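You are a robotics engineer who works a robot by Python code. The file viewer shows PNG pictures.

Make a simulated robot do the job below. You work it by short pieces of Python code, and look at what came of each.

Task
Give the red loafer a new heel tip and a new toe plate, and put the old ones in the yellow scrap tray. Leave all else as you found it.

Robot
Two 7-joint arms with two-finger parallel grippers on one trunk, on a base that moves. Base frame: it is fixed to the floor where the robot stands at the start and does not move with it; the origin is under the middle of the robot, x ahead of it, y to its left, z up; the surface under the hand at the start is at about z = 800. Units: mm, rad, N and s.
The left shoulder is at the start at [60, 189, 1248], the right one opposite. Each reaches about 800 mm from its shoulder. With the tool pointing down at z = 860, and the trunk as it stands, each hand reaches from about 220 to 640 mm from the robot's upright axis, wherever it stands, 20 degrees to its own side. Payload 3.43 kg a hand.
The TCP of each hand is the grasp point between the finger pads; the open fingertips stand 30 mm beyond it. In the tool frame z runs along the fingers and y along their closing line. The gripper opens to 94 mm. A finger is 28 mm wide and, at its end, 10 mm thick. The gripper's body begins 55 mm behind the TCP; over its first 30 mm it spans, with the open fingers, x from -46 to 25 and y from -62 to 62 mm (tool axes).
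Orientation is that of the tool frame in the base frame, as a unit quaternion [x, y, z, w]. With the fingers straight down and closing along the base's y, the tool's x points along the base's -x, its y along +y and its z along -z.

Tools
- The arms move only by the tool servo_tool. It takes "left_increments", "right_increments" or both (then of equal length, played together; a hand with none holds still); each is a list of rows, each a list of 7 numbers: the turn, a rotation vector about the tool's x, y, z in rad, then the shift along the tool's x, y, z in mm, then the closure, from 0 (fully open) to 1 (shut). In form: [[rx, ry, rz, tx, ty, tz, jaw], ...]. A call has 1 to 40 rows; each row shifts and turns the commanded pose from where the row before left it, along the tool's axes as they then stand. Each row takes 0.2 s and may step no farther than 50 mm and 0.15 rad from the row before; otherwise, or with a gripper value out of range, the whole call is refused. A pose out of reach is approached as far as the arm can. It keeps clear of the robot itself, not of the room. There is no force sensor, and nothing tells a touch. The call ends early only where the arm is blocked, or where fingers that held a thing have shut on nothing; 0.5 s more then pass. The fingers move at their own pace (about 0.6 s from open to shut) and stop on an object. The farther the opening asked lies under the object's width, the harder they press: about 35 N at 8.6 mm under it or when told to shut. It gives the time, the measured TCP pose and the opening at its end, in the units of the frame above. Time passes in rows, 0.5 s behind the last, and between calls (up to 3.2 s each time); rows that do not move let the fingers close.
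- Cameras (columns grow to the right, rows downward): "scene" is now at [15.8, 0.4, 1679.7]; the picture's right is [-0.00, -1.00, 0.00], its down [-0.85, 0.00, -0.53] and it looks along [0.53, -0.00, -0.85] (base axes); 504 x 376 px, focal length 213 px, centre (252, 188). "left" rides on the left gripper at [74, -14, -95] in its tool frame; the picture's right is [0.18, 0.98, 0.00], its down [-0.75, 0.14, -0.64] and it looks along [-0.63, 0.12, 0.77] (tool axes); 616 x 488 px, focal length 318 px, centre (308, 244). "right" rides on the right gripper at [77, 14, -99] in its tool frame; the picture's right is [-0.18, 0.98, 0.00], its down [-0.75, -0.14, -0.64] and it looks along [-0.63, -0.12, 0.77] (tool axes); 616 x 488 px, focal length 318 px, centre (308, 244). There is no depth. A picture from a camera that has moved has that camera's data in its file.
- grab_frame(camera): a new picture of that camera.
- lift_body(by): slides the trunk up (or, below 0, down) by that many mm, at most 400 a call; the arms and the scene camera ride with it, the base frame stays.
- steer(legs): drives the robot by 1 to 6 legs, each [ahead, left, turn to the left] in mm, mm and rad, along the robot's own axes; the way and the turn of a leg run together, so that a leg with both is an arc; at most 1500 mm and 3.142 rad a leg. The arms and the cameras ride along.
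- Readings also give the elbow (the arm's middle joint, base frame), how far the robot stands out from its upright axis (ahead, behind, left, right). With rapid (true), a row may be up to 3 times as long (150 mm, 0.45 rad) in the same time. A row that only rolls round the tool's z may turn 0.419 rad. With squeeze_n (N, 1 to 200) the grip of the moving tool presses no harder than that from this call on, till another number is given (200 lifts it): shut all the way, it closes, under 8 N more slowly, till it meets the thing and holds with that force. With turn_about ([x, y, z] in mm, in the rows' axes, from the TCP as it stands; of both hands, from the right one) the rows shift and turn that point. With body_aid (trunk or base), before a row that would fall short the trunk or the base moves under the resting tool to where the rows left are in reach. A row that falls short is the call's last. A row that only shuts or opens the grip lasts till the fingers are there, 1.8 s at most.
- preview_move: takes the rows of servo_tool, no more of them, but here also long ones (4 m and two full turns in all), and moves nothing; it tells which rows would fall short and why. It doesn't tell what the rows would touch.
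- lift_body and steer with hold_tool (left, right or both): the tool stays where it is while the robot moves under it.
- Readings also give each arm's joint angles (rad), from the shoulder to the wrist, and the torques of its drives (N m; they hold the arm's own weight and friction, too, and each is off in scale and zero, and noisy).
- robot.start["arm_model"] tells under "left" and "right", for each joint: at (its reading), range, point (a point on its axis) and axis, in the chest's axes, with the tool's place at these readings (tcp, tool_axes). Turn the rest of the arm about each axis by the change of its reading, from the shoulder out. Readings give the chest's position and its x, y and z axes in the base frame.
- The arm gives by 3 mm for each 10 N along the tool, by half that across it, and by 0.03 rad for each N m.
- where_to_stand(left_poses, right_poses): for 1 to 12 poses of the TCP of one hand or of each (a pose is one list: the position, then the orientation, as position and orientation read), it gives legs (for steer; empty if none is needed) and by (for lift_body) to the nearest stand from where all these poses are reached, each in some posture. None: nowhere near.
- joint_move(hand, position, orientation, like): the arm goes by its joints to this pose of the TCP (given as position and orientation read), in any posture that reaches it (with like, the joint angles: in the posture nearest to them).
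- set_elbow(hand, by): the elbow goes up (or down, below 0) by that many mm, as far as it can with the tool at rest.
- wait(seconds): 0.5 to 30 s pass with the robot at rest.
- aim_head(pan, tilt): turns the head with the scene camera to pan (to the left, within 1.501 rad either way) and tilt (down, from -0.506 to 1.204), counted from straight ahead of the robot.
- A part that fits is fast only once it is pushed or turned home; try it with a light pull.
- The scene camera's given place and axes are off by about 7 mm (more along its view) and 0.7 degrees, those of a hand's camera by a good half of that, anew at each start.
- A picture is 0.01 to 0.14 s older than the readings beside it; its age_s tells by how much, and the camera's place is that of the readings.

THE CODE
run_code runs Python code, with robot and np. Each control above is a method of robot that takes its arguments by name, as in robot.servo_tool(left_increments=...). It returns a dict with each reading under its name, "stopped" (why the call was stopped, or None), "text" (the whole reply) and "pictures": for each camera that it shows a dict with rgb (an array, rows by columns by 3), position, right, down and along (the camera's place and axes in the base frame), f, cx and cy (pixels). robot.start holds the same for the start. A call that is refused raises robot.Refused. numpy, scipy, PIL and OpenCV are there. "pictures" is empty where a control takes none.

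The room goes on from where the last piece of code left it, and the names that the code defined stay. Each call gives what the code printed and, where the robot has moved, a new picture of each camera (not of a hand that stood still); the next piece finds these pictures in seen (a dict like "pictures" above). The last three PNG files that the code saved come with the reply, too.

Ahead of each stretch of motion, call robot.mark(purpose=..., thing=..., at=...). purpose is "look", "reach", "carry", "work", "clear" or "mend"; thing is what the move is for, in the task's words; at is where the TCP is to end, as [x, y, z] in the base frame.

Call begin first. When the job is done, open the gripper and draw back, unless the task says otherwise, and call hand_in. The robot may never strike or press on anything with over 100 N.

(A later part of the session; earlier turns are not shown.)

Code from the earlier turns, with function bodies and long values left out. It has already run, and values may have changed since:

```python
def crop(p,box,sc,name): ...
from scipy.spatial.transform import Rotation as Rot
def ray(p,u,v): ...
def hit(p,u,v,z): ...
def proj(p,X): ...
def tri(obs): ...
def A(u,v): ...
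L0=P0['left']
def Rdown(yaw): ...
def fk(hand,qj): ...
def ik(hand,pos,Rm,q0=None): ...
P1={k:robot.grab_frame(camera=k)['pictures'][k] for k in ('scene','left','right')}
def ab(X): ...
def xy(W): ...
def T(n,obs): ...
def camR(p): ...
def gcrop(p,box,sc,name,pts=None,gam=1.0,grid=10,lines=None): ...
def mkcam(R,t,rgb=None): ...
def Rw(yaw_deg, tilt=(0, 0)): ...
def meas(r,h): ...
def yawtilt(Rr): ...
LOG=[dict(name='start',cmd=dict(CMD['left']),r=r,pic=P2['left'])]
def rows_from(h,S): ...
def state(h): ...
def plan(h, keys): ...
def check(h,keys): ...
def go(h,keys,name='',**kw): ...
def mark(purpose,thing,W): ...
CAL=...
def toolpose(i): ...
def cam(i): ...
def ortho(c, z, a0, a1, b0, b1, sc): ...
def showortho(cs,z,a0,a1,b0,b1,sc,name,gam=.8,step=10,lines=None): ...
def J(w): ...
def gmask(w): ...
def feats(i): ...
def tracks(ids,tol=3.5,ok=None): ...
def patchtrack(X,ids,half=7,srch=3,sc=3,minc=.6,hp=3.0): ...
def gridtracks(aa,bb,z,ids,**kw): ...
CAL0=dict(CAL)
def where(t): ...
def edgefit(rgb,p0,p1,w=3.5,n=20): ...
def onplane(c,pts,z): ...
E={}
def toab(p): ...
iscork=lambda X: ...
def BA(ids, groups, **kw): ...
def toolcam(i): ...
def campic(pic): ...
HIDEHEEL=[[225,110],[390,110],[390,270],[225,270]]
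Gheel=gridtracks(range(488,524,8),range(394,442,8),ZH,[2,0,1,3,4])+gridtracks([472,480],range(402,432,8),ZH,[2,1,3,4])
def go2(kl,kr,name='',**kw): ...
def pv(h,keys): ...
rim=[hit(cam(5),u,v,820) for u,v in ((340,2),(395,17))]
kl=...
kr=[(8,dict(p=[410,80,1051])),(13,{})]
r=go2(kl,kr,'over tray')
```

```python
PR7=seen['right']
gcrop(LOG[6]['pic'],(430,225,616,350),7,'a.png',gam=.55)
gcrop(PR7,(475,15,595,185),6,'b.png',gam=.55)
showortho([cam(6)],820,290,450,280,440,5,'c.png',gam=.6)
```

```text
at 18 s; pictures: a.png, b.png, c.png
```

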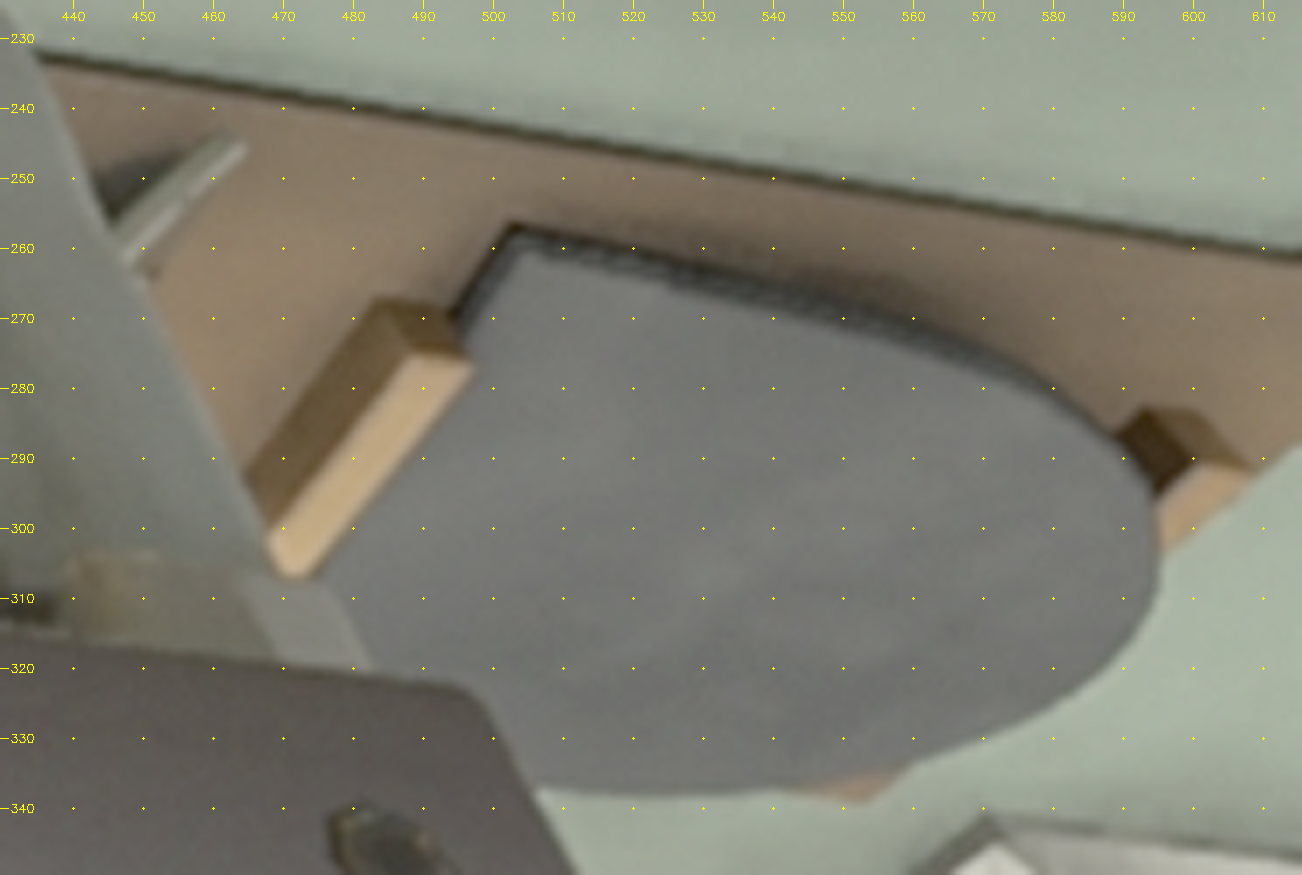

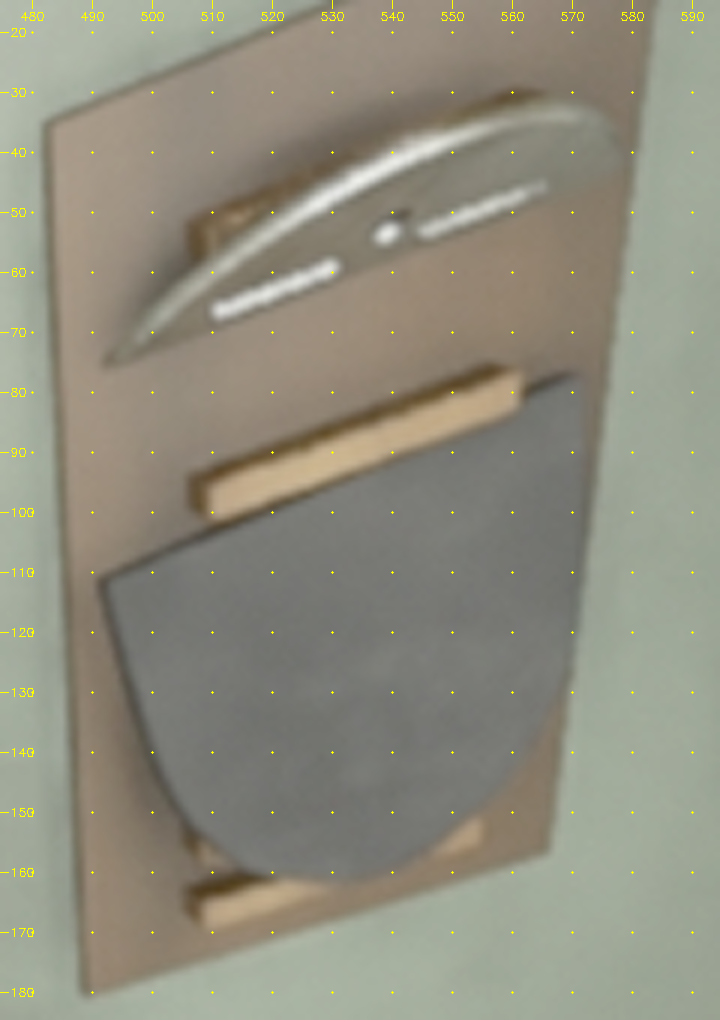

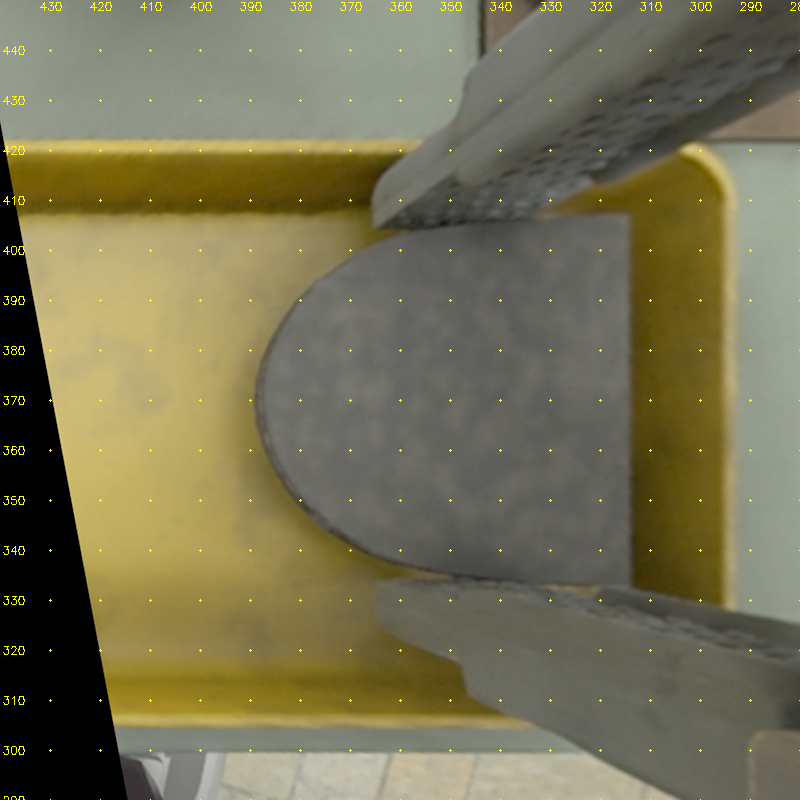

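```python
def c3(u,v): return (3,90+(u+.5)/6-.5,(v+.5)/6-.5)
MAN={'heel corner L':[(6,504.5,260),c3(668,520)],
 'bar1 top near L':[(6,488.7,275),c3(581,459)],
 'bar2 top far L':[(6,609,291.5),c3(597,1031)],
 'bar2 top near L':[(6,600.5,290),c3(600,993)],
 'mat far R':[(6,553,339.3),c3(210,1003)],
 'bolt':[(6,567,177),(3,273.2,92)]}
for n,t in MAN.items(): print(n,tri([(cam(i),u,v) for i,u,v in t]))
Gt=gridtracks([350,365,380,392],[410,420,430],802,[6,6]); 
showortho([cam(6),campic(L0),campic(P1['left'])],802,300,440,340,470,3.6,'c.png',gam=.8,step=20)
print(pv('left',[(2,dict(p=[365,352,846]))]))
```

```text
heel corner L (array([503.933, 321.574, 803.056]), [array([ 3.5, -1.8]), array([-2.2, -2.1])])
bar1 top near L (array([497.202, 310.924, 807.43 ]), [array([ 3.3, -1.6]), array([-2.2, -2.2])])
bar2 top far L (array([587.042, 310.966, 806.202]), [array([ 4. , -1.7]), array([-2.1, -1.5])])
bar2 top near L (array([579.467, 311.685, 806.734]), [array([ 4. , -1.7]), array([-2.2, -1.6])])
mat far R (array([600.209, 243.951, 798.54 ]), [array([ 3.3, -1.3]), array([-2.4, -1.8])])
bolt (array([493.28 , 383.627, 811.45 ]), [array([ 3.8, -2.6]), array([-1.8, -1.4])])
every row is in reach
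at 18 s; pictures: scene, c.png
```

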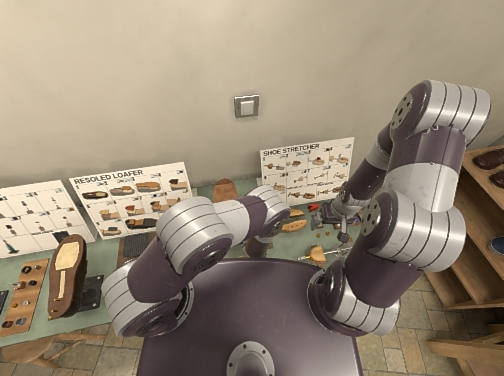

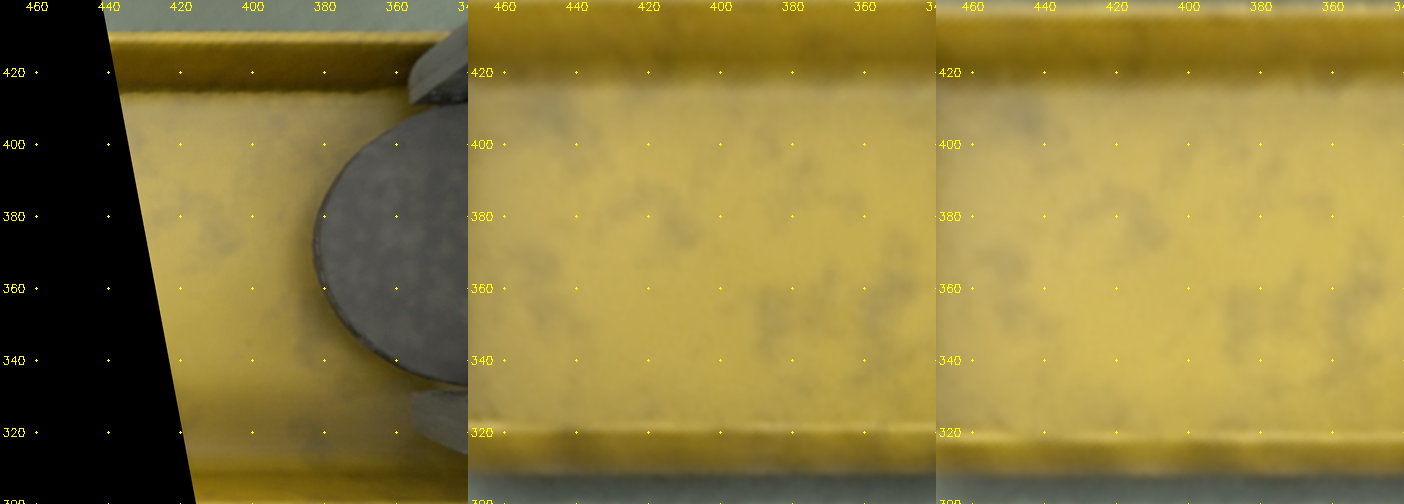

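```python
LOG[6]['hide']=HIDEHEEL
mark('carry','old heel tip to the yellow scrap tray',[365,352,841])
r=go('left',[(2,dict(p=[365,352,841]))],'down in tray'); LOG[7]['hide']=HIDEHEEL
mark('clear','old heel tip',[380,340,895])
r=go('left',[(2,dict(jaw=J(80))),(2,dict(p=[367,351,862])),(3,dict(p=[380,340,895],yaw=-104,jaw=J(85)))],'released')
```

```text
7 down in tray t 18.3 stopped None cmd [365. 352. 841. -90.] meas [365.929 351.477 843.   ] [-89.642  -0.001   0.003] open 70.6 tq [0.7, -11.42, -4.34, 1.35, -0.06, -0.07, 0.0]
8 released t 20.5 stopped None cmd [ 380.  340.  895. -104.] meas [380.938 340.828 896.6  ] [-103.824    0.      -0.003] open 84.6 tq [0.06, -10.72, -5.06, 0.2, 0.01, -0.01, -0.01]
at 21 s; pictures: scene, left
```

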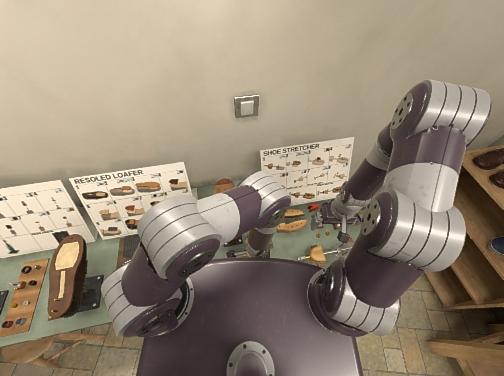

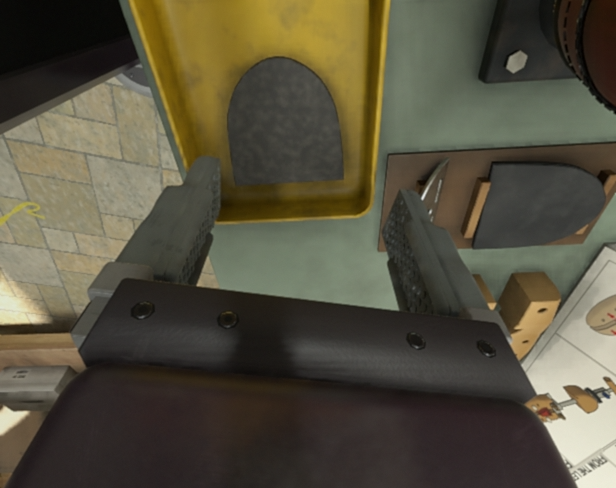

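```python
mark('reach','new heel tip',[540,286,835])
kl=[(5,dict(p=[435,294,910],yaw=-136)),(6,dict(p=[535,286,888],yaw=-175))]
S=check('left',kl)
r=go('left',kl,'hover new heel')
print(r['text'])
```

```text
11 rows; max turn 0.14823639430832627 max step 22.922101011939308
every row is in reach
9 hover new heel t 23.8 stopped None cmd [ 535.  286.  888. -175.] meas [536.813 287.088 888.4  ] [-174.633    0.005    0.003] open 84.6 tq [-0.22, -13.73, -7.78, -2.24, 0.04, 0.09, 0.03]
t: 23.8
left_position: [606.5, 52.4, 888.4]
left_orientation: [0.988, -0.155, -0.001, -0.003]
left_opening: 84.6
left_joint angles: [-0.628, 0.993, 0.712, 1.15, -0.002, 0.293, -2.218]
left_joint torques: [-0.22, -13.73, -7.78, -2.24, 0.04, 0.09, 0.03]
left_elbow: [569.2, 155.0, 1345.0]
right_position: [409.4, -88.2, 1051.1]
right_orientation: [0.298, 0.955, 0.0, -0.002]
right_opening: 93.9
right_joint angles: [0.332, 0.469, 0.417, 2.253, -0.257, 0.002, -0.075]
right_joint torques: [1.4, -9.37, -5.88, -0.26, -0.08, 0.01, -0.16]
right_elbow: [387.3, -58.4, 1528.5]
left joints allow a turn about the tool's z of: [0.698, -5.236]
trunk travel left (down, up): [-886.0, 104.0]
robot x, y, heading: [315.3, 307.5, -0.61]
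stands out: [479.0, 265.0, 279.0, 334.0]
chest position: [318.0, 303.6, 1313.5]
chest axes: [[0.8217, -0.5699, -0.0015], [0.5699, 0.8217, 0.0011], [0.0006, -0.0018, 1.0]]
head pan, tilt: [-0.003, 1.009]
at 24 s; pictures: scene, left
```

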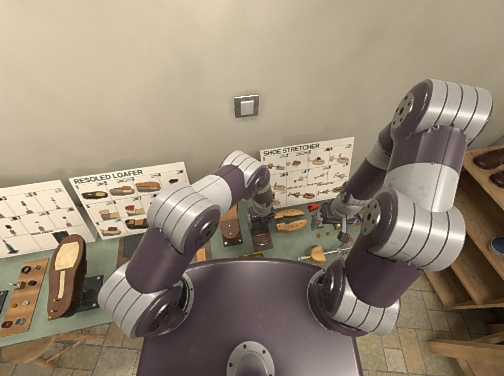

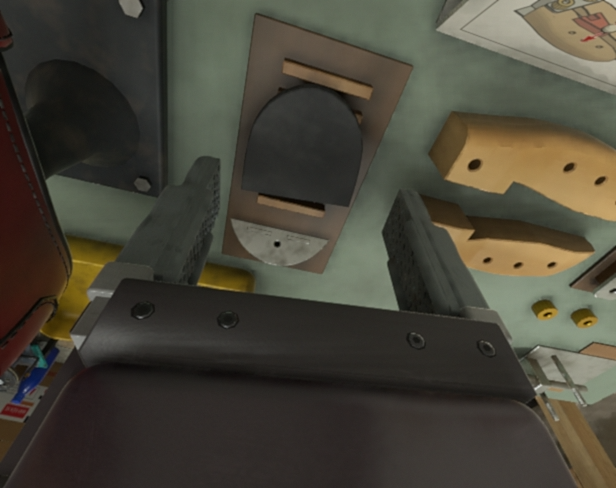

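```python
gcrop(LOG[9]['pic'],(215,5,425,150),6,'a.png',gam=.55)
gcrop(LOG[9]['pic'],(210,150,380,285),7,'b.png',gam=.55)
gcrop(LOG[8]['pic'],(370,130,616,265),5.5,'c.png',gam=.55)
```

```text
at 24 s; pictures: a.png, b.png, c.png
```

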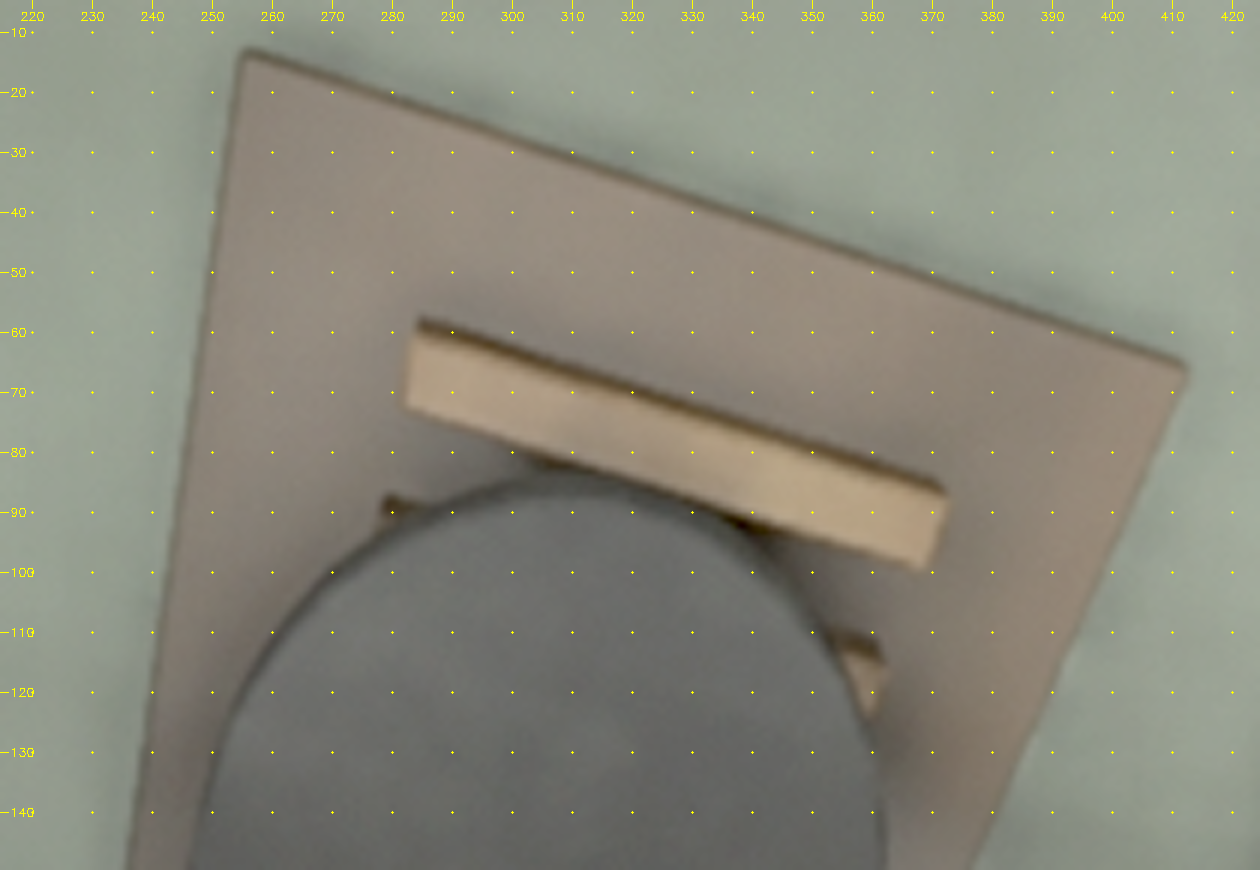

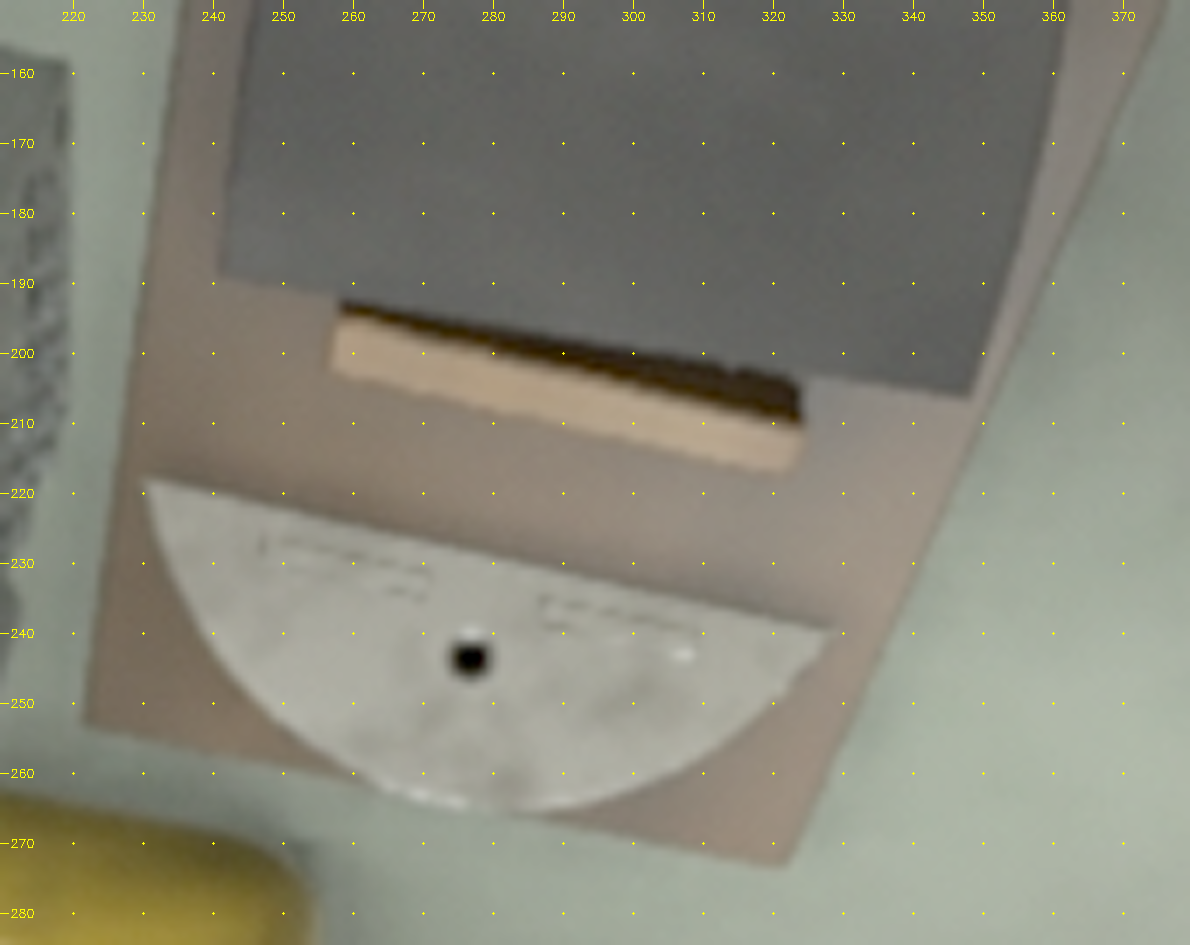

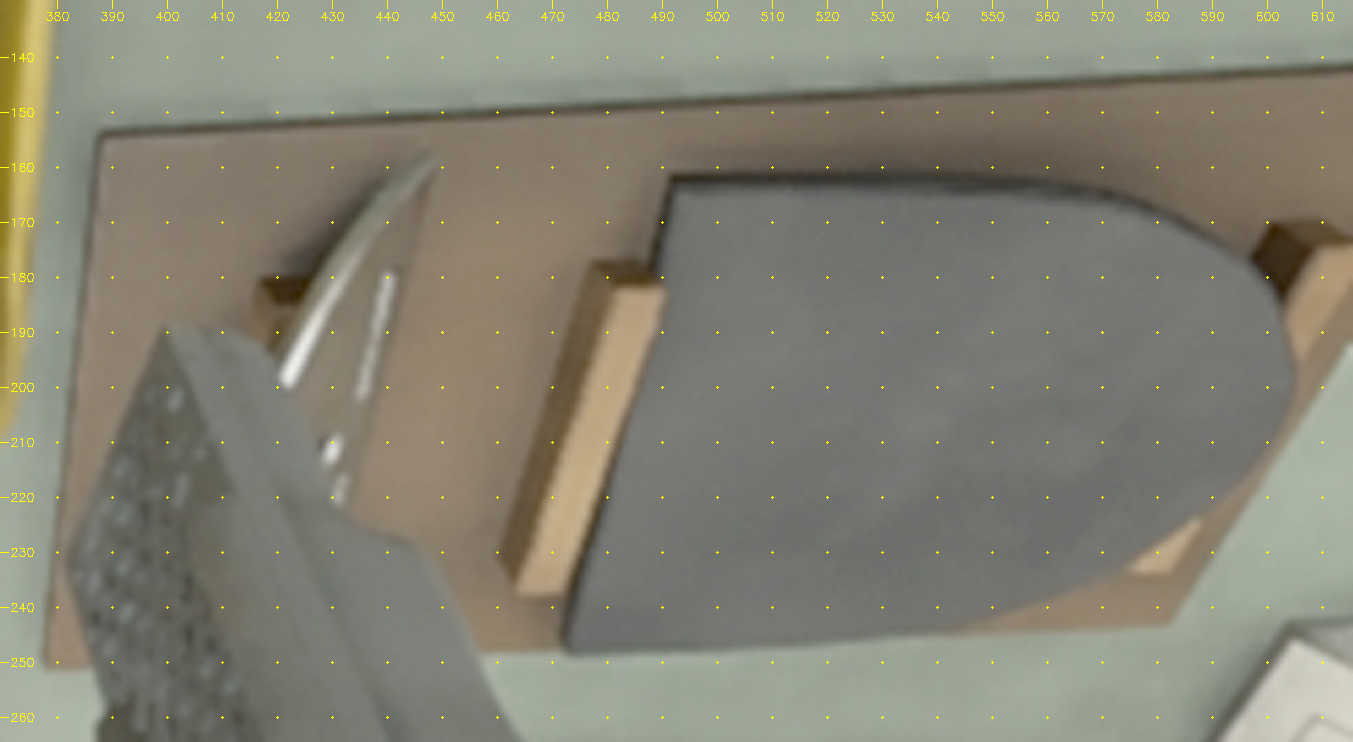

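```python
MAN={'mat far R':[(9,412.7,66.5),(8,582.3,243),(6,553,339.3),c3(210,1003),(0,50,120.8)],
'mat near L':[(9,221.4,253),(8,388.3,154.5)],'mat near R':[(9,321.8,273.8),(8,377.7,251.3)],
'b2 far L':[(9,283.6,60.3),(6,609,291.5),c3(597,1031)],'b2 near L':[(9,281.9,72.3),(8,609,174),(6,600.5,290),c3(600,993)],
'b2 far R':[(9,372.8,87.6),(8,582.5,233.5),c3(290,974)],'b2 near R':[(9,368.4,99.6),(8,574.5,233.7),c3(286,938)],
'b1 far L':[(9,257.8,194.7),(8,491,181.5),(6,497.4,276.3),c3(580,508)],'b1 near L':[(9,256.7,202.7),(8,481.3,181.5),(6,488.7,275),c3(581,459)],
'b1 far R':[(9,324.6,210.5),(8,471.7,237.5),(6,473.5,307.5),c3(226,432)],'b1 near R':[(9,322,217.3),(8,463.3,237.8),c3(219,384)],
'heel L':[(9,240.7,188.8),(8,493,163.5),(6,504.5,260),c3(668,520)],'heel R':[(9,348.4,206.4),(8,473.3,248.7),c3(131,447)],
'toe L':[(9,229.9,217.8),(8,448.7,158),(6,464.8,245.5),c3(710,297)],'toe R':[(9,329,239.3),c3(120,155)]}
ids=list(range(10))
TR=tracks(ids,tol=7,ok=lambda X,i,j: not (X[0]<420 and 310<X[1]<392 and X[2]<830))
Gcork=[t for t in TR if iscork(where(t)) and len(t)>=5][::2]; Grest=[t for t in TR if not iscork(where(t)) and (len(t)>=4 or max(x[0] for x in t)>5)]
from collections import Counter
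print(Counter(tuple(sorted(x[0] for x in t if x[0]>5))+(min(x[0] for x in t)<=5,) for t in Grest))
Gman=list(MAN.values())
out=BA(ids,[(Gheel,True),(Gcork,True),(Grest,False),(Gman,False)])
for n,t in MAN.items(): print(n,*tri([(cam(i),u,v) for i,u,v in t]))
```

```text
Counter({(True,): 102, (8, True): 9, (6, 7, False): 9, (6, 7, 8, False): 6, (6, 7, 8, True): 3, (9, True): 3, (7, 8, False): 2, (8, 9, True): 1, (7, True): 1, (6, 7, True): 1, (6, 8, False): 1})
med err 0.07322134745503917 cal rot deg [ 0.02  -0.329  0.081] +- [0.07  0.079 0.067] t [  82.953  -14.266 -104.566] +- [0.327 0.3   0.764] off [1.241 0.234 0.674] [0.001 0.001 0.002]
0 fit-cmd [ 1.46 -0.04  0.29] [0.002 0.001 0.002] meas [0. 0. 0.] [0.002 0.002 0.002] pic [ 2.  -1.2  1. ] [0.003 0.    0.002]
1 fit-cmd [0.91 0.41 0.37] [ 0.001 -0.001  0.001] meas [1.1 1.1 0.5] [-0.002 -0.002  0.002] pic [ 0.9  1.1 -0.2] [ 0.    -0.003  0.001]
2 fit-cmd [1.17 0.75 1.37] [ 0.001 -0.    -0.001] meas [ 1.4  0.9 -0.2] [ 0.002  0.002 -0.002] pic [1.1 0.3 1.5] [ 0.002  0.001 -0.   ]
3 fit-cmd [1.07 0.57 0.82] [ 0.003  0.003 -0.001] meas [ 1.   1.  -0.3] [ 0.002  0.002 -0.002] pic [2.1 0.6 0.7] [ 0.003  0.004 -0.002]
4 fit-cmd [0.81 0.07 0.45] [0.002 0.002 0.   ] meas [ 0.6  1.2 -0.3] [0.002 0.002 0.   ] pic [2.2 0.5 0.7] [ 0.004  0.001 -0.001]
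5 fit-cmd [1.33 1.1  0.61] [0.001 0.    0.004] meas [0.9 2.5 2. ] [0.    0.    0.002] pic [0.  0.9 2. ] [ 0.    -0.002  0.004]
6 fit-cmd [ 1.63 -0.48  0.51] [-0.001  0.002  0.004] meas [ 0.6 -0.5 -0.2] [-0.001  0.003  0.006] pic [ 0.9 -1.5  1.5] [ 0.001 -0.     0.006]
7 fit-cmd [ 1.67 -0.5   0.48] [ 0.    -0.001  0.006] meas [ 0.9 -0.5  2. ] [-0.001  0.003  0.006] pic [ 2.4 -1.7  0.1] [0.001 0.001 0.006]
8 fit-cmd [ 0.78 -0.29  1.06] [0.001 0.    0.005] meas [0.9 0.8 1.6] [ 0.    -0.003  0.003] pic [ 3.  -2.3  0.4] [ 0.001 -0.002  0.003]
9 fit-cmd [1.72 0.79 0.86] [0.004 0.003 0.003] meas [1.8 1.1 0.4] [0.005 0.003 0.006] pic [1.7 0.4 0.5] [0.003 0.005 0.003]
plane 0 38 z 971.1419949906754 median 971.1499866656992
plane 1 70 z 813.0950695082137 median 813.1089656214065
mat far R [597.678 245.89  801.348] [array([ 0. , -0.5]), array([-0.5,  0.3]), array([ 0.7, -0.1]), array([-0.1, -0.1]), array([-0.2, -0.2])]
mat near L [433.627 331.143 801.098] [array([0., 0.]), array([ 0., -0.])]
mat near R [433.558 245.967 801.215] [array([-0., -0.]), array([-0. ,  0.1])]
b2 far L [583.455 312.824 809.966] [array([ 0. , -0.3]), array([0.4, 0.2]), array([-0. , -0.3])]
b2 near L [577.53  312.828 809.21 ] [array([-0.7, -0.2]), array([-1.1,  0.3]), array([ 0.3, -0.3]), array([-0.4,  0.3])]
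b2 far R [583.699 264.232 810.696] [array([0.3, 0.3]), array([ 0.2, -0.2]), array([ 0., -0.])]
b2 near R [577.5   264.317 810.752] [array([0. , 0.1]), array([-0.2, -0.1]), array([0. , 0.2])]
b1 far L [501.8   312.072 810.169] [array([-0.2, -0.2]), array([-0.2,  0.3]), array([-0.2,  0.1]), array([0.1, 0.2])]
b1 near L [495.467 312.129 810.111] [array([-0.8, -0.5]), array([-0.2,  0.6]), array([-0.6, -0.1]), array([-0.1,  0.2])]
b1 far R [503.559 267.386 808.981] [array([-2.2, -3.6]), array([ 2.6, -4.3]), array([-9. ,  9.9]), array([4.2, 2.1])]
b1 near R [495.89  264.931 810.482] [array([0.5, 0.4]), array([ 0.7, -0.4]), array([ 0.1, -0.5])]
heel L [501.235 323.614 807.13 ] [array([ 0.2, -0. ]), array([0.4, 0.3]), array([-0.,  0.]), array([ 0.4, -0.2])]
heel R [507.995 250.086 807.362] [array([-0.3, -0.2]), array([-0.1,  0.1]), array([-0.3, -0. ])]
toe L [472.922 328.045 804.325] [array([0.3, 0.3]), array([ 0.6, -0.2]), array([-0.5, -0.2]), array([0.1, 0.1])]
toe R [473.312 252.651 803.549] [array([-0.2, -0.1]), array([-0.2, -0.1])]
at 24 s; pictures: none, as the robot has not moved
```

```python
MAN['b1 far R']=[x for x in MAN['b1 far R'] if x[0]!=6]; Gman=list(MAN.values())
out=BA(ids,[(Gheel,True),(Gcork,True),(Grest,False),(Gman,False)],verbose=False); print(CAL['t'],np.median(out[0][:,2]))
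CT=mkcam(CAL['R'].as_matrix(),CAL['t'])
for k_,v in E.items():
    G=onplane(CT,v,30); print(k_,np.polyfit(G[:,0],G[:,1],1))
print('tip corners',hit(CT,223.8,158.8,30),hit(CT,395,188,30),hit(CT,377.7,231,30))
def incam(c,Rf,of): # the camera in a local frame
    Rm=Rf.as_matrix(); return mkcam(Rm.T@np.stack([c['right'],c['down'],c['along']],1),Rm.T@(c['position']-of),c['rgb'])
hl,hr=where(MAN['heel L']),where(MAN['heel R']); hm=(hl+hr)/2; yh=np.degrees(np.arctan2(hr[0]-hl[0],hl[1]-hr[1])); print(hm,yh,np.linalg.norm(hl-hr))
Fh=Rot.from_euler('ZY',[yh-180,8.8],degrees=True)
# old heel frame
showortho([incam(cam(i),Fh,hm) for i in (9,8,6)],0,-85,10,-45,45,5.5,'a.png',gam=.55)
Fo=Rot.from_euler('z',2.1,degrees=True)
showortho([incam(cam(3),Fh,hm),incam(cam(4),Fo,np.array([529.5,416,971.15])),incam(cam(1),Fo,np.array([529.5,416,971.15]))],0,-85,10,-45,45,5.5,'b.png',gam=.55)
```

```text
[  82.836  -14.048 -105.645] 972.1544091565427
(0, -1) [ -0.011 -47.461]
(0, 1) [-0.001 47.568]
(1, -1) [ -0.004 -47.478]
(1, 1) [ 0.005 47.564]
(2, -1) [  0.005 -40.946]
(2, 1) [-0.001 40.994]
tip corners [ 13.736 -40.941  30.   ] [13.522 40.839 30.   ] [-13.143  40.96   30.   ]
[504.512 286.785 808.266] 5.223481153280524 73.87229012250859
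at 24 s; pictures: a.png, b.png
```

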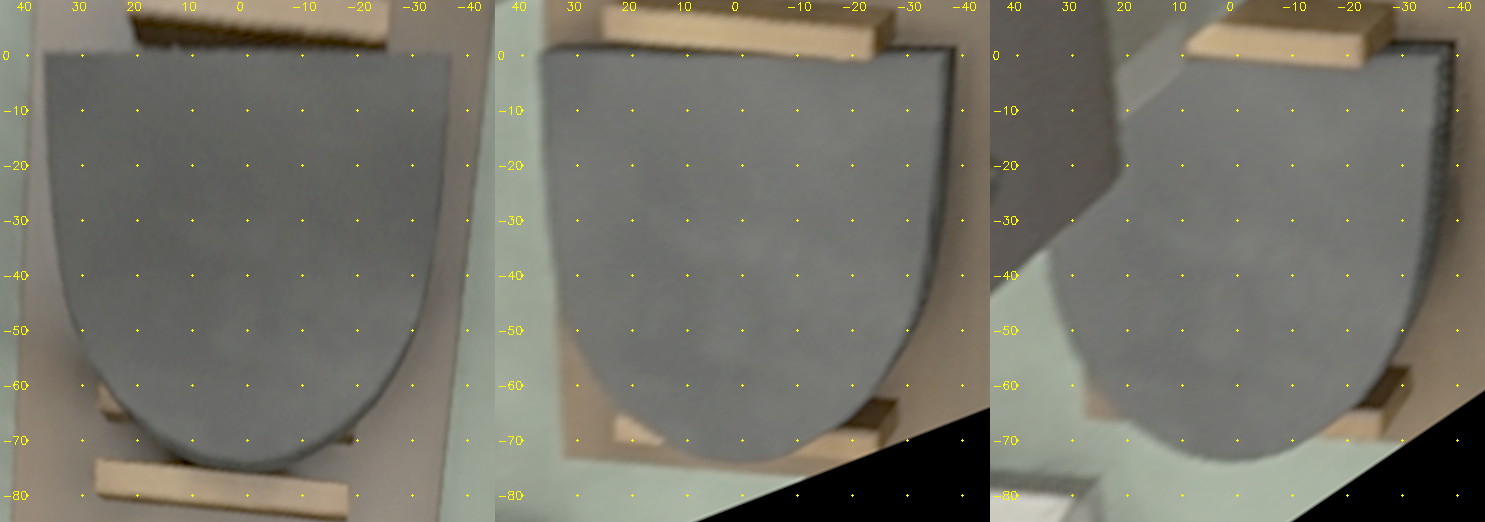

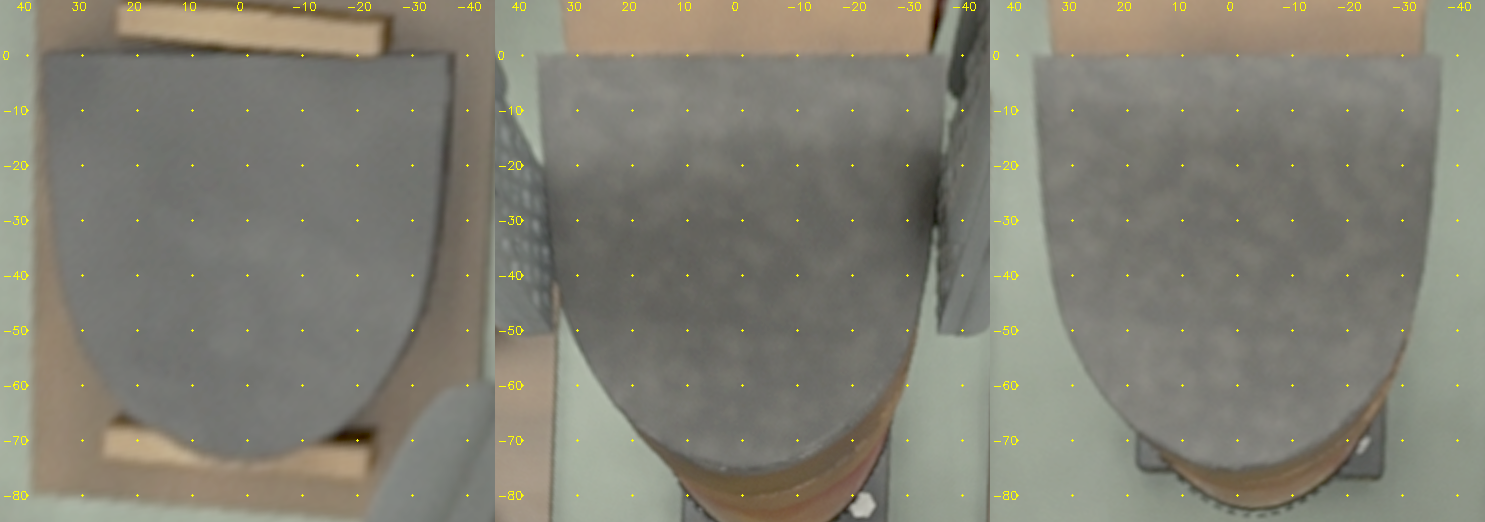

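```python
CAL0['t']=np.array([82.8,-14.05,-104.4]); CAL['t']=CAL0['t'].copy()
out=BA(ids,[(Gheel,True),(Gcork,True),(Grest,False),(Gman,False)],fixt=True); ZH=np.median(out[0][:,2])
CT=mkcam(CAL['R'].as_matrix(),CAL['t'])
for n in ('mat far R','mat near L','b1 far L','heel L','heel R','toe L','toe R'): print(n,where(MAN[n]))
hl,hr=where(MAN['heel L']),where(MAN['heel R']); hm=(hl+hr)/2; yh=np.degrees(np.arctan2(hr[0]-hl[0],hl[1]-hr[1])); print(hm,yh)
Fh=Rot.from_euler('ZY',[yh-180,8.8],degrees=True)
Pg=hm+Fh.apply([-35,0,25.0]); tl=(Fh*Rot.from_euler('z',yh-180,degrees=True).inv()).as_rotvec(); print(Pg,tl)
OFF=np.array([1.6,0.7,0.8])
kl=[(5,dict(p=Pg-OFF+Fh.apply([0,0,14]),yaw=yh-180-.15,tilt=tl[:2]-[.003,.002],jaw=J(83)))]
S=check('left',kl)
sc_=np.mean([robot.grab_frame(camera='scene')['pictures']['scene']['rgb'] for _ in range(6)],0).astype(np.uint8)
gcrop(sc_,(210,195,260,250),16,'a.png',gam=.7,grid=0)
```

```text
med err 0.07268800776539308 cal rot deg [ 0.06  -0.373  0.1  ] +- [0.039 0.052 0.067] t [  82.8   -14.05 -104.4 ] +- [0.01 0.01 0.01] off [1.245 0.229 0.68 ] [0.001 0.001 0.002]
0 fit-cmd [ 1.58 -0.03  0.23] [0.002 0.001 0.002] meas [0. 0. 0.] [0.002 0.002 0.002] pic [ 2.  -1.2  1. ] [0.003 0.    0.002]
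1 fit-cmd [0.91 0.4  0.38] [ 0.001 -0.001  0.001] meas [1.1 1.1 0.5] [-0.002 -0.002  0.002] pic [ 0.9  1.1 -0.2] [ 0.    -0.003  0.001]
2 fit-cmd [1.15 0.73 1.38] [ 0.001 -0.    -0.001] meas [ 1.4  0.9 -0.2] [ 0.002  0.002 -0.002] pic [1.1 0.3 1.5] [ 0.002  0.001 -0.   ]
3 fit-cmd [1.04 0.54 0.83] [ 0.003  0.003 -0.001] meas [ 1.   1.  -0.3] [ 0.002  0.002 -0.002] pic [2.1 0.6 0.7] [ 0.003  0.004 -0.002]
4 fit-cmd [0.77 0.05 0.46] [ 0.002  0.002 -0.   ] meas [ 0.6  1.2 -0.3] [0.002 0.002 0.   ] pic [2.2 0.5 0.7] [ 0.004  0.001 -0.001]
5 fit-cmd [1.32 1.07 0.63] [0.001 0.    0.004] meas [0.9 2.5 2. ] [0.    0.    0.002] pic [0.  0.9 2. ] [ 0.    -0.002  0.004]
6 fit-cmd [ 1.66 -0.48  0.56] [-0.     0.002  0.004] meas [ 0.6 -0.5 -0.2] [-0.001  0.003  0.006] pic [ 0.9 -1.5  1.5] [ 0.001 -0.     0.006]
7 fit-cmd [ 1.69 -0.46  0.47] [ 0.001 -0.001  0.005] meas [ 0.9 -0.5  2. ] [-0.001  0.003  0.006] pic [ 2.4 -1.7  0.1] [0.001 0.001 0.006]
8 fit-cmd [ 0.78 -0.28  0.99] [0.001 0.    0.005] meas [0.9 0.8 1.6] [ 0.    -0.003  0.003] pic [ 3.  -2.3  0.4] [ 0.001 -0.002  0.003]
9 fit-cmd [1.7  0.76 0.94] [0.004 0.003 0.004] meas [1.8 1.1 0.4] [0.005 0.003 0.006] pic [1.7 0.4 0.5] [0.003 0.005 0.003]
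plane 0 38 z 970.8989629723297 median 970.9105923163374
plane 1 70 z 812.6271251512819 median 812.6318999200416
mat far R [597.579 245.732 800.977]
mat near L [433.607 331.129 800.961]
b1 far L [501.705 312.038 809.981]
heel L [501.144 323.58  806.957]
heel R [507.866 250.019 807.091]
toe L [472.849 328.03  804.178]
toe R [473.153 252.58  803.265]
[504.505 286.8   807.024] 5.221586976326779
[535.141 289.599 837.084] [ 0.014 -0.153  0.   ]
5 rows; max turn 0.045982124224974885 max step 11.291334358482613
every row is in reach
at 24 s; pictures: scene, a.png
```

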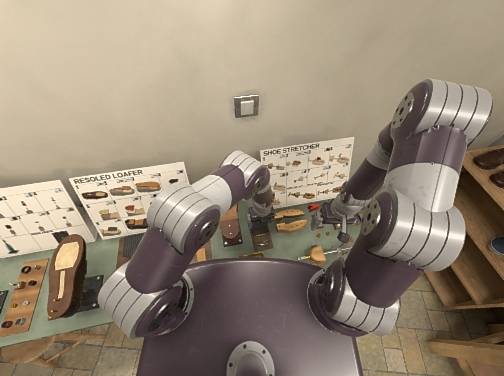

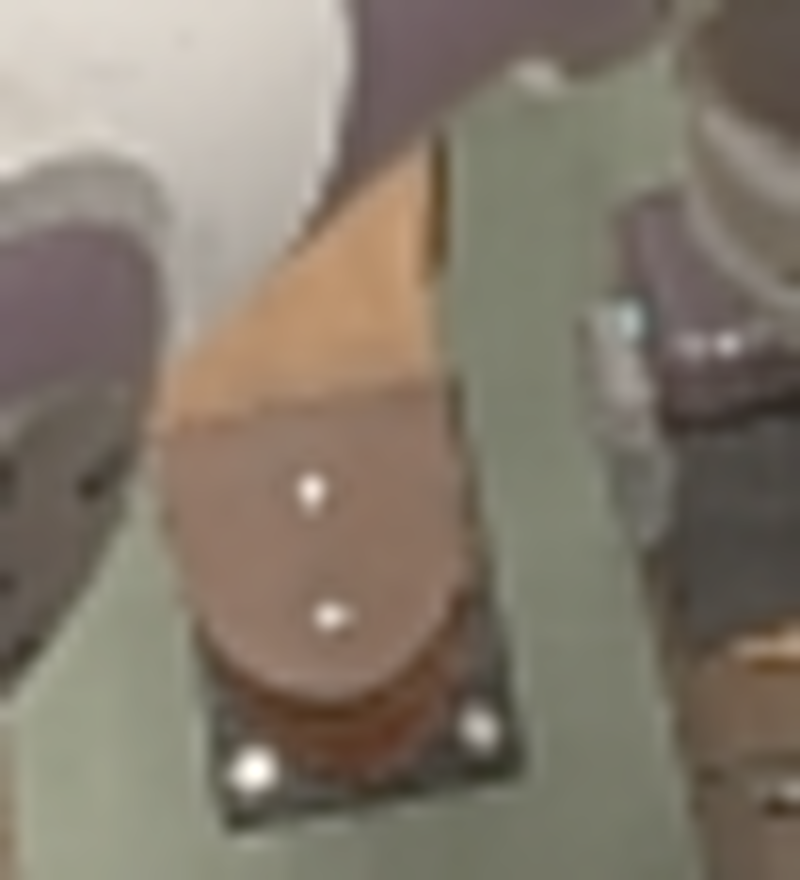

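```python
mark('reach','new heel tip',Pg)
kl=[(4,dict(p=Pg-OFF+Fh.apply([0,0,14]),yaw=yh-180-.2,tilt=tl[:2]-[.003,.002])),(3,dict(p=Pg-OFF))]
S=check('left',kl)
r=go('left',kl,'at new heel'); print(r['left_joint angles'])
showortho([toolcam(4),toolcam(10)],-25.5,-50,50,-55,55,7,'b.png',gam=.55)
```

```text
7 rows; max turn 0.05339827877392815 max step 12.73363380809339
every row is in reach
10 at new heel t 25.7 stopped None cmd [ 533.541  288.899  836.284 -174.978] meas [534.975 290.108 836.5  ] [-174.639    0.011   -0.148] open 84.6 tq [0.46, -13.68, -6.9, -2.13, -0.1, -0.02, 0.02]
[-0.689, 1.059, 0.948, 0.864, -0.593, 0.22, -1.583]
at 26 s; pictures: scene, left, b.png
```

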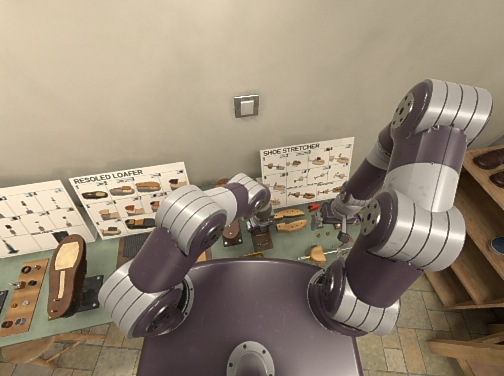

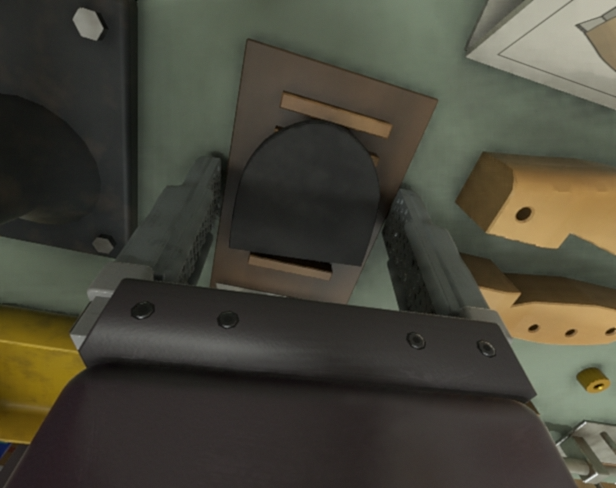

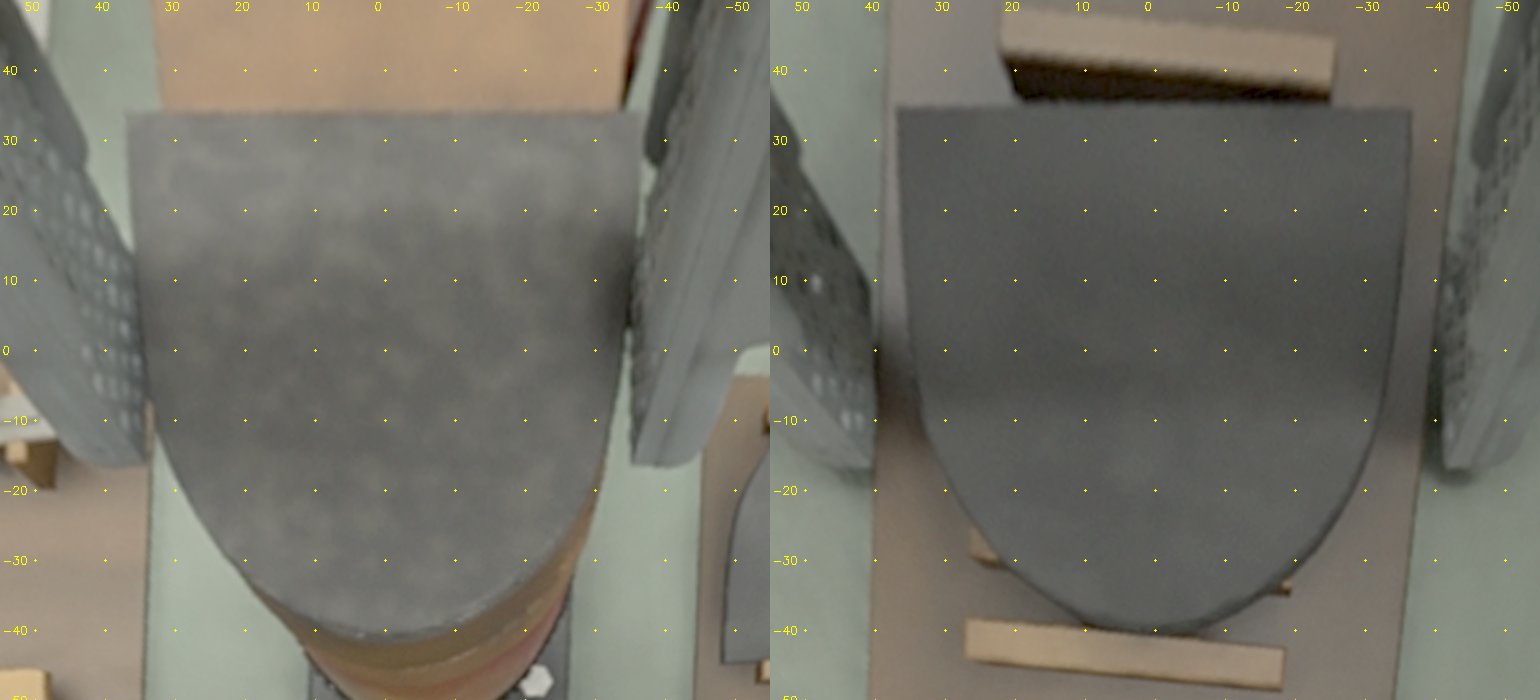

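```python
r=go('left',[(1,dict(jaw=1.0))],'grip new heel')
mark('carry','new heel tip to the heel of the red loafer',[494.5,414.5,1010])
r=go('left',[(3,dict(dp=Fh.apply([0,0,24])))],'lift new heel')
showortho([toolcam(11),toolcam(12)],-25.5,-50,50,-55,55,7,'b.png',gam=.55)
```

```text
11 grip new heel t 26.6 stopped None cmd [ 533.541  288.899  836.284 -174.978] meas [535.106 290.056 837.   ] [-174.517    0.012   -0.154] open 71.0 tq [0.38, -13.71, -6.35, -1.9, -0.1, 0.01, -0.04]
12 lift new heel t 27.5 stopped None cmd [ 529.885  288.565  860.002 -174.978] meas [530.523 289.833 861.2  ] [-174.517    0.012   -0.154] open 71.0 tq [0.36, -13.22, -6.73, -1.9, -0.03, 0.1, 0.03]
at 28 s; pictures: scene, left, b.png
```

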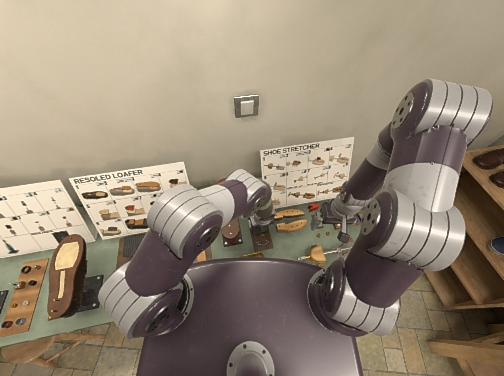

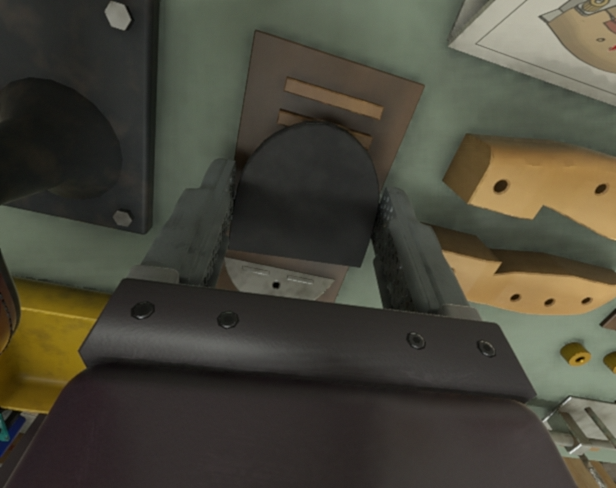

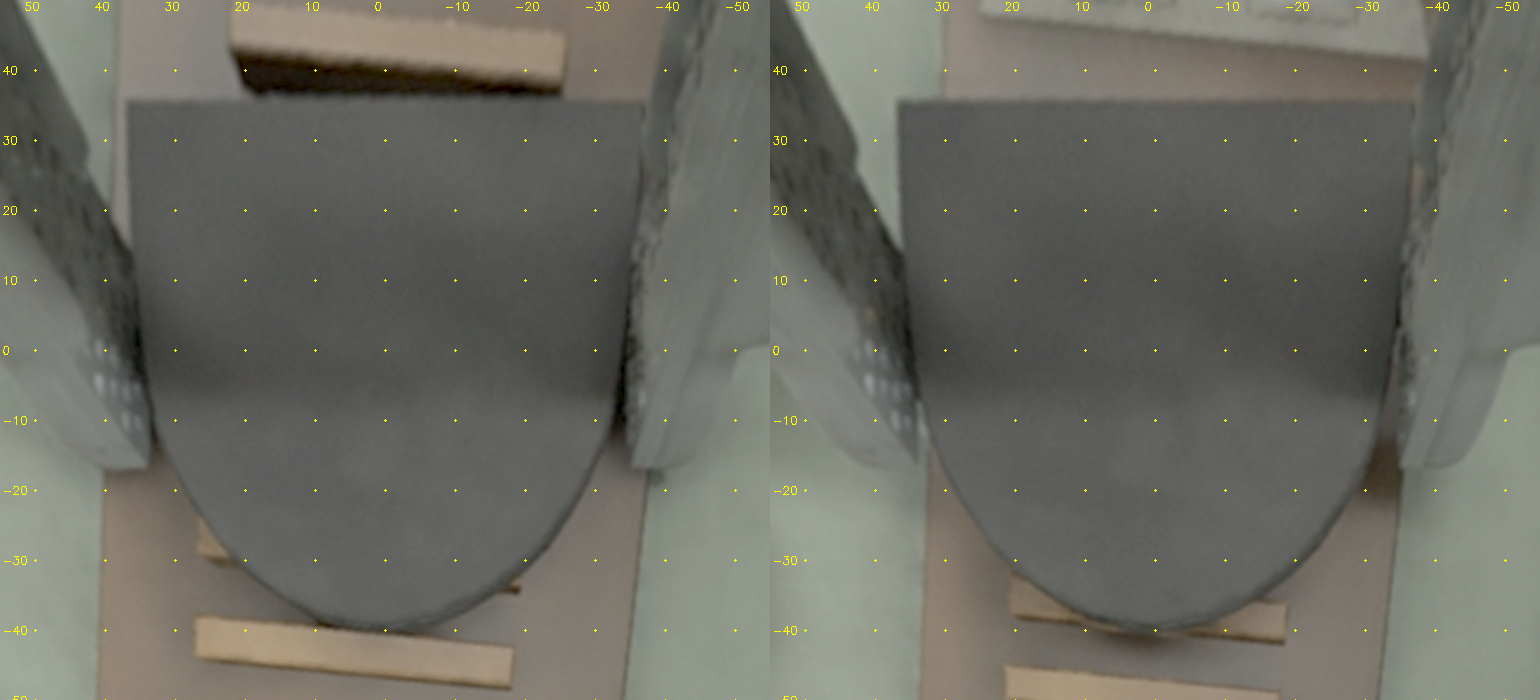

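```python
for i in (11,12): LOG[i]['hide']=HIDEHEEL
kl=[(2,dict(p=[528,288,876],yaw=-166,tilt=[.008,-.125])),(5,dict(p=[521,290,945],yaw=-129,tilt=[0,-.01])),(6,dict(p=[512,305,1018],yaw=-83,tilt=[0,0])),(7,dict(p=[499,394,1030],yaw=-29)),(3,dict(p=[494,412,1021],yaw=-7)),(2,dict(p=[492.3,414.2,1010],yaw=2.0))]
S=check('left',kl)
r=go('left',kl,'hover over heel'); print(r['left_joint angles']); LOG[13]['hide']=HIDEHEEL
showortho([toolcam(4),toolcam(13)],-25.5,-65,50,-55,55,7,'b.png',gam=.55)
```

```text
25 rows; max turn 0.14241130915344113 max step 16.246990250961574
every row is in reach
13 hover over heel t 33.1 stopped None cmd [ 492.3  414.2 1010.     2. ] meas [ 492.77   415.741 1010.9  ] [ 2.109 -0.     0.   ] open 71.0 tq [-0.12, -8.54, -7.29, -1.06, 0.05, 0.06, -0.03]
[-0.426, 0.257, 1.021, 1.716, 0.007, 0.148, 0.656]
at 33 s; pictures: scene, left, b.png
```

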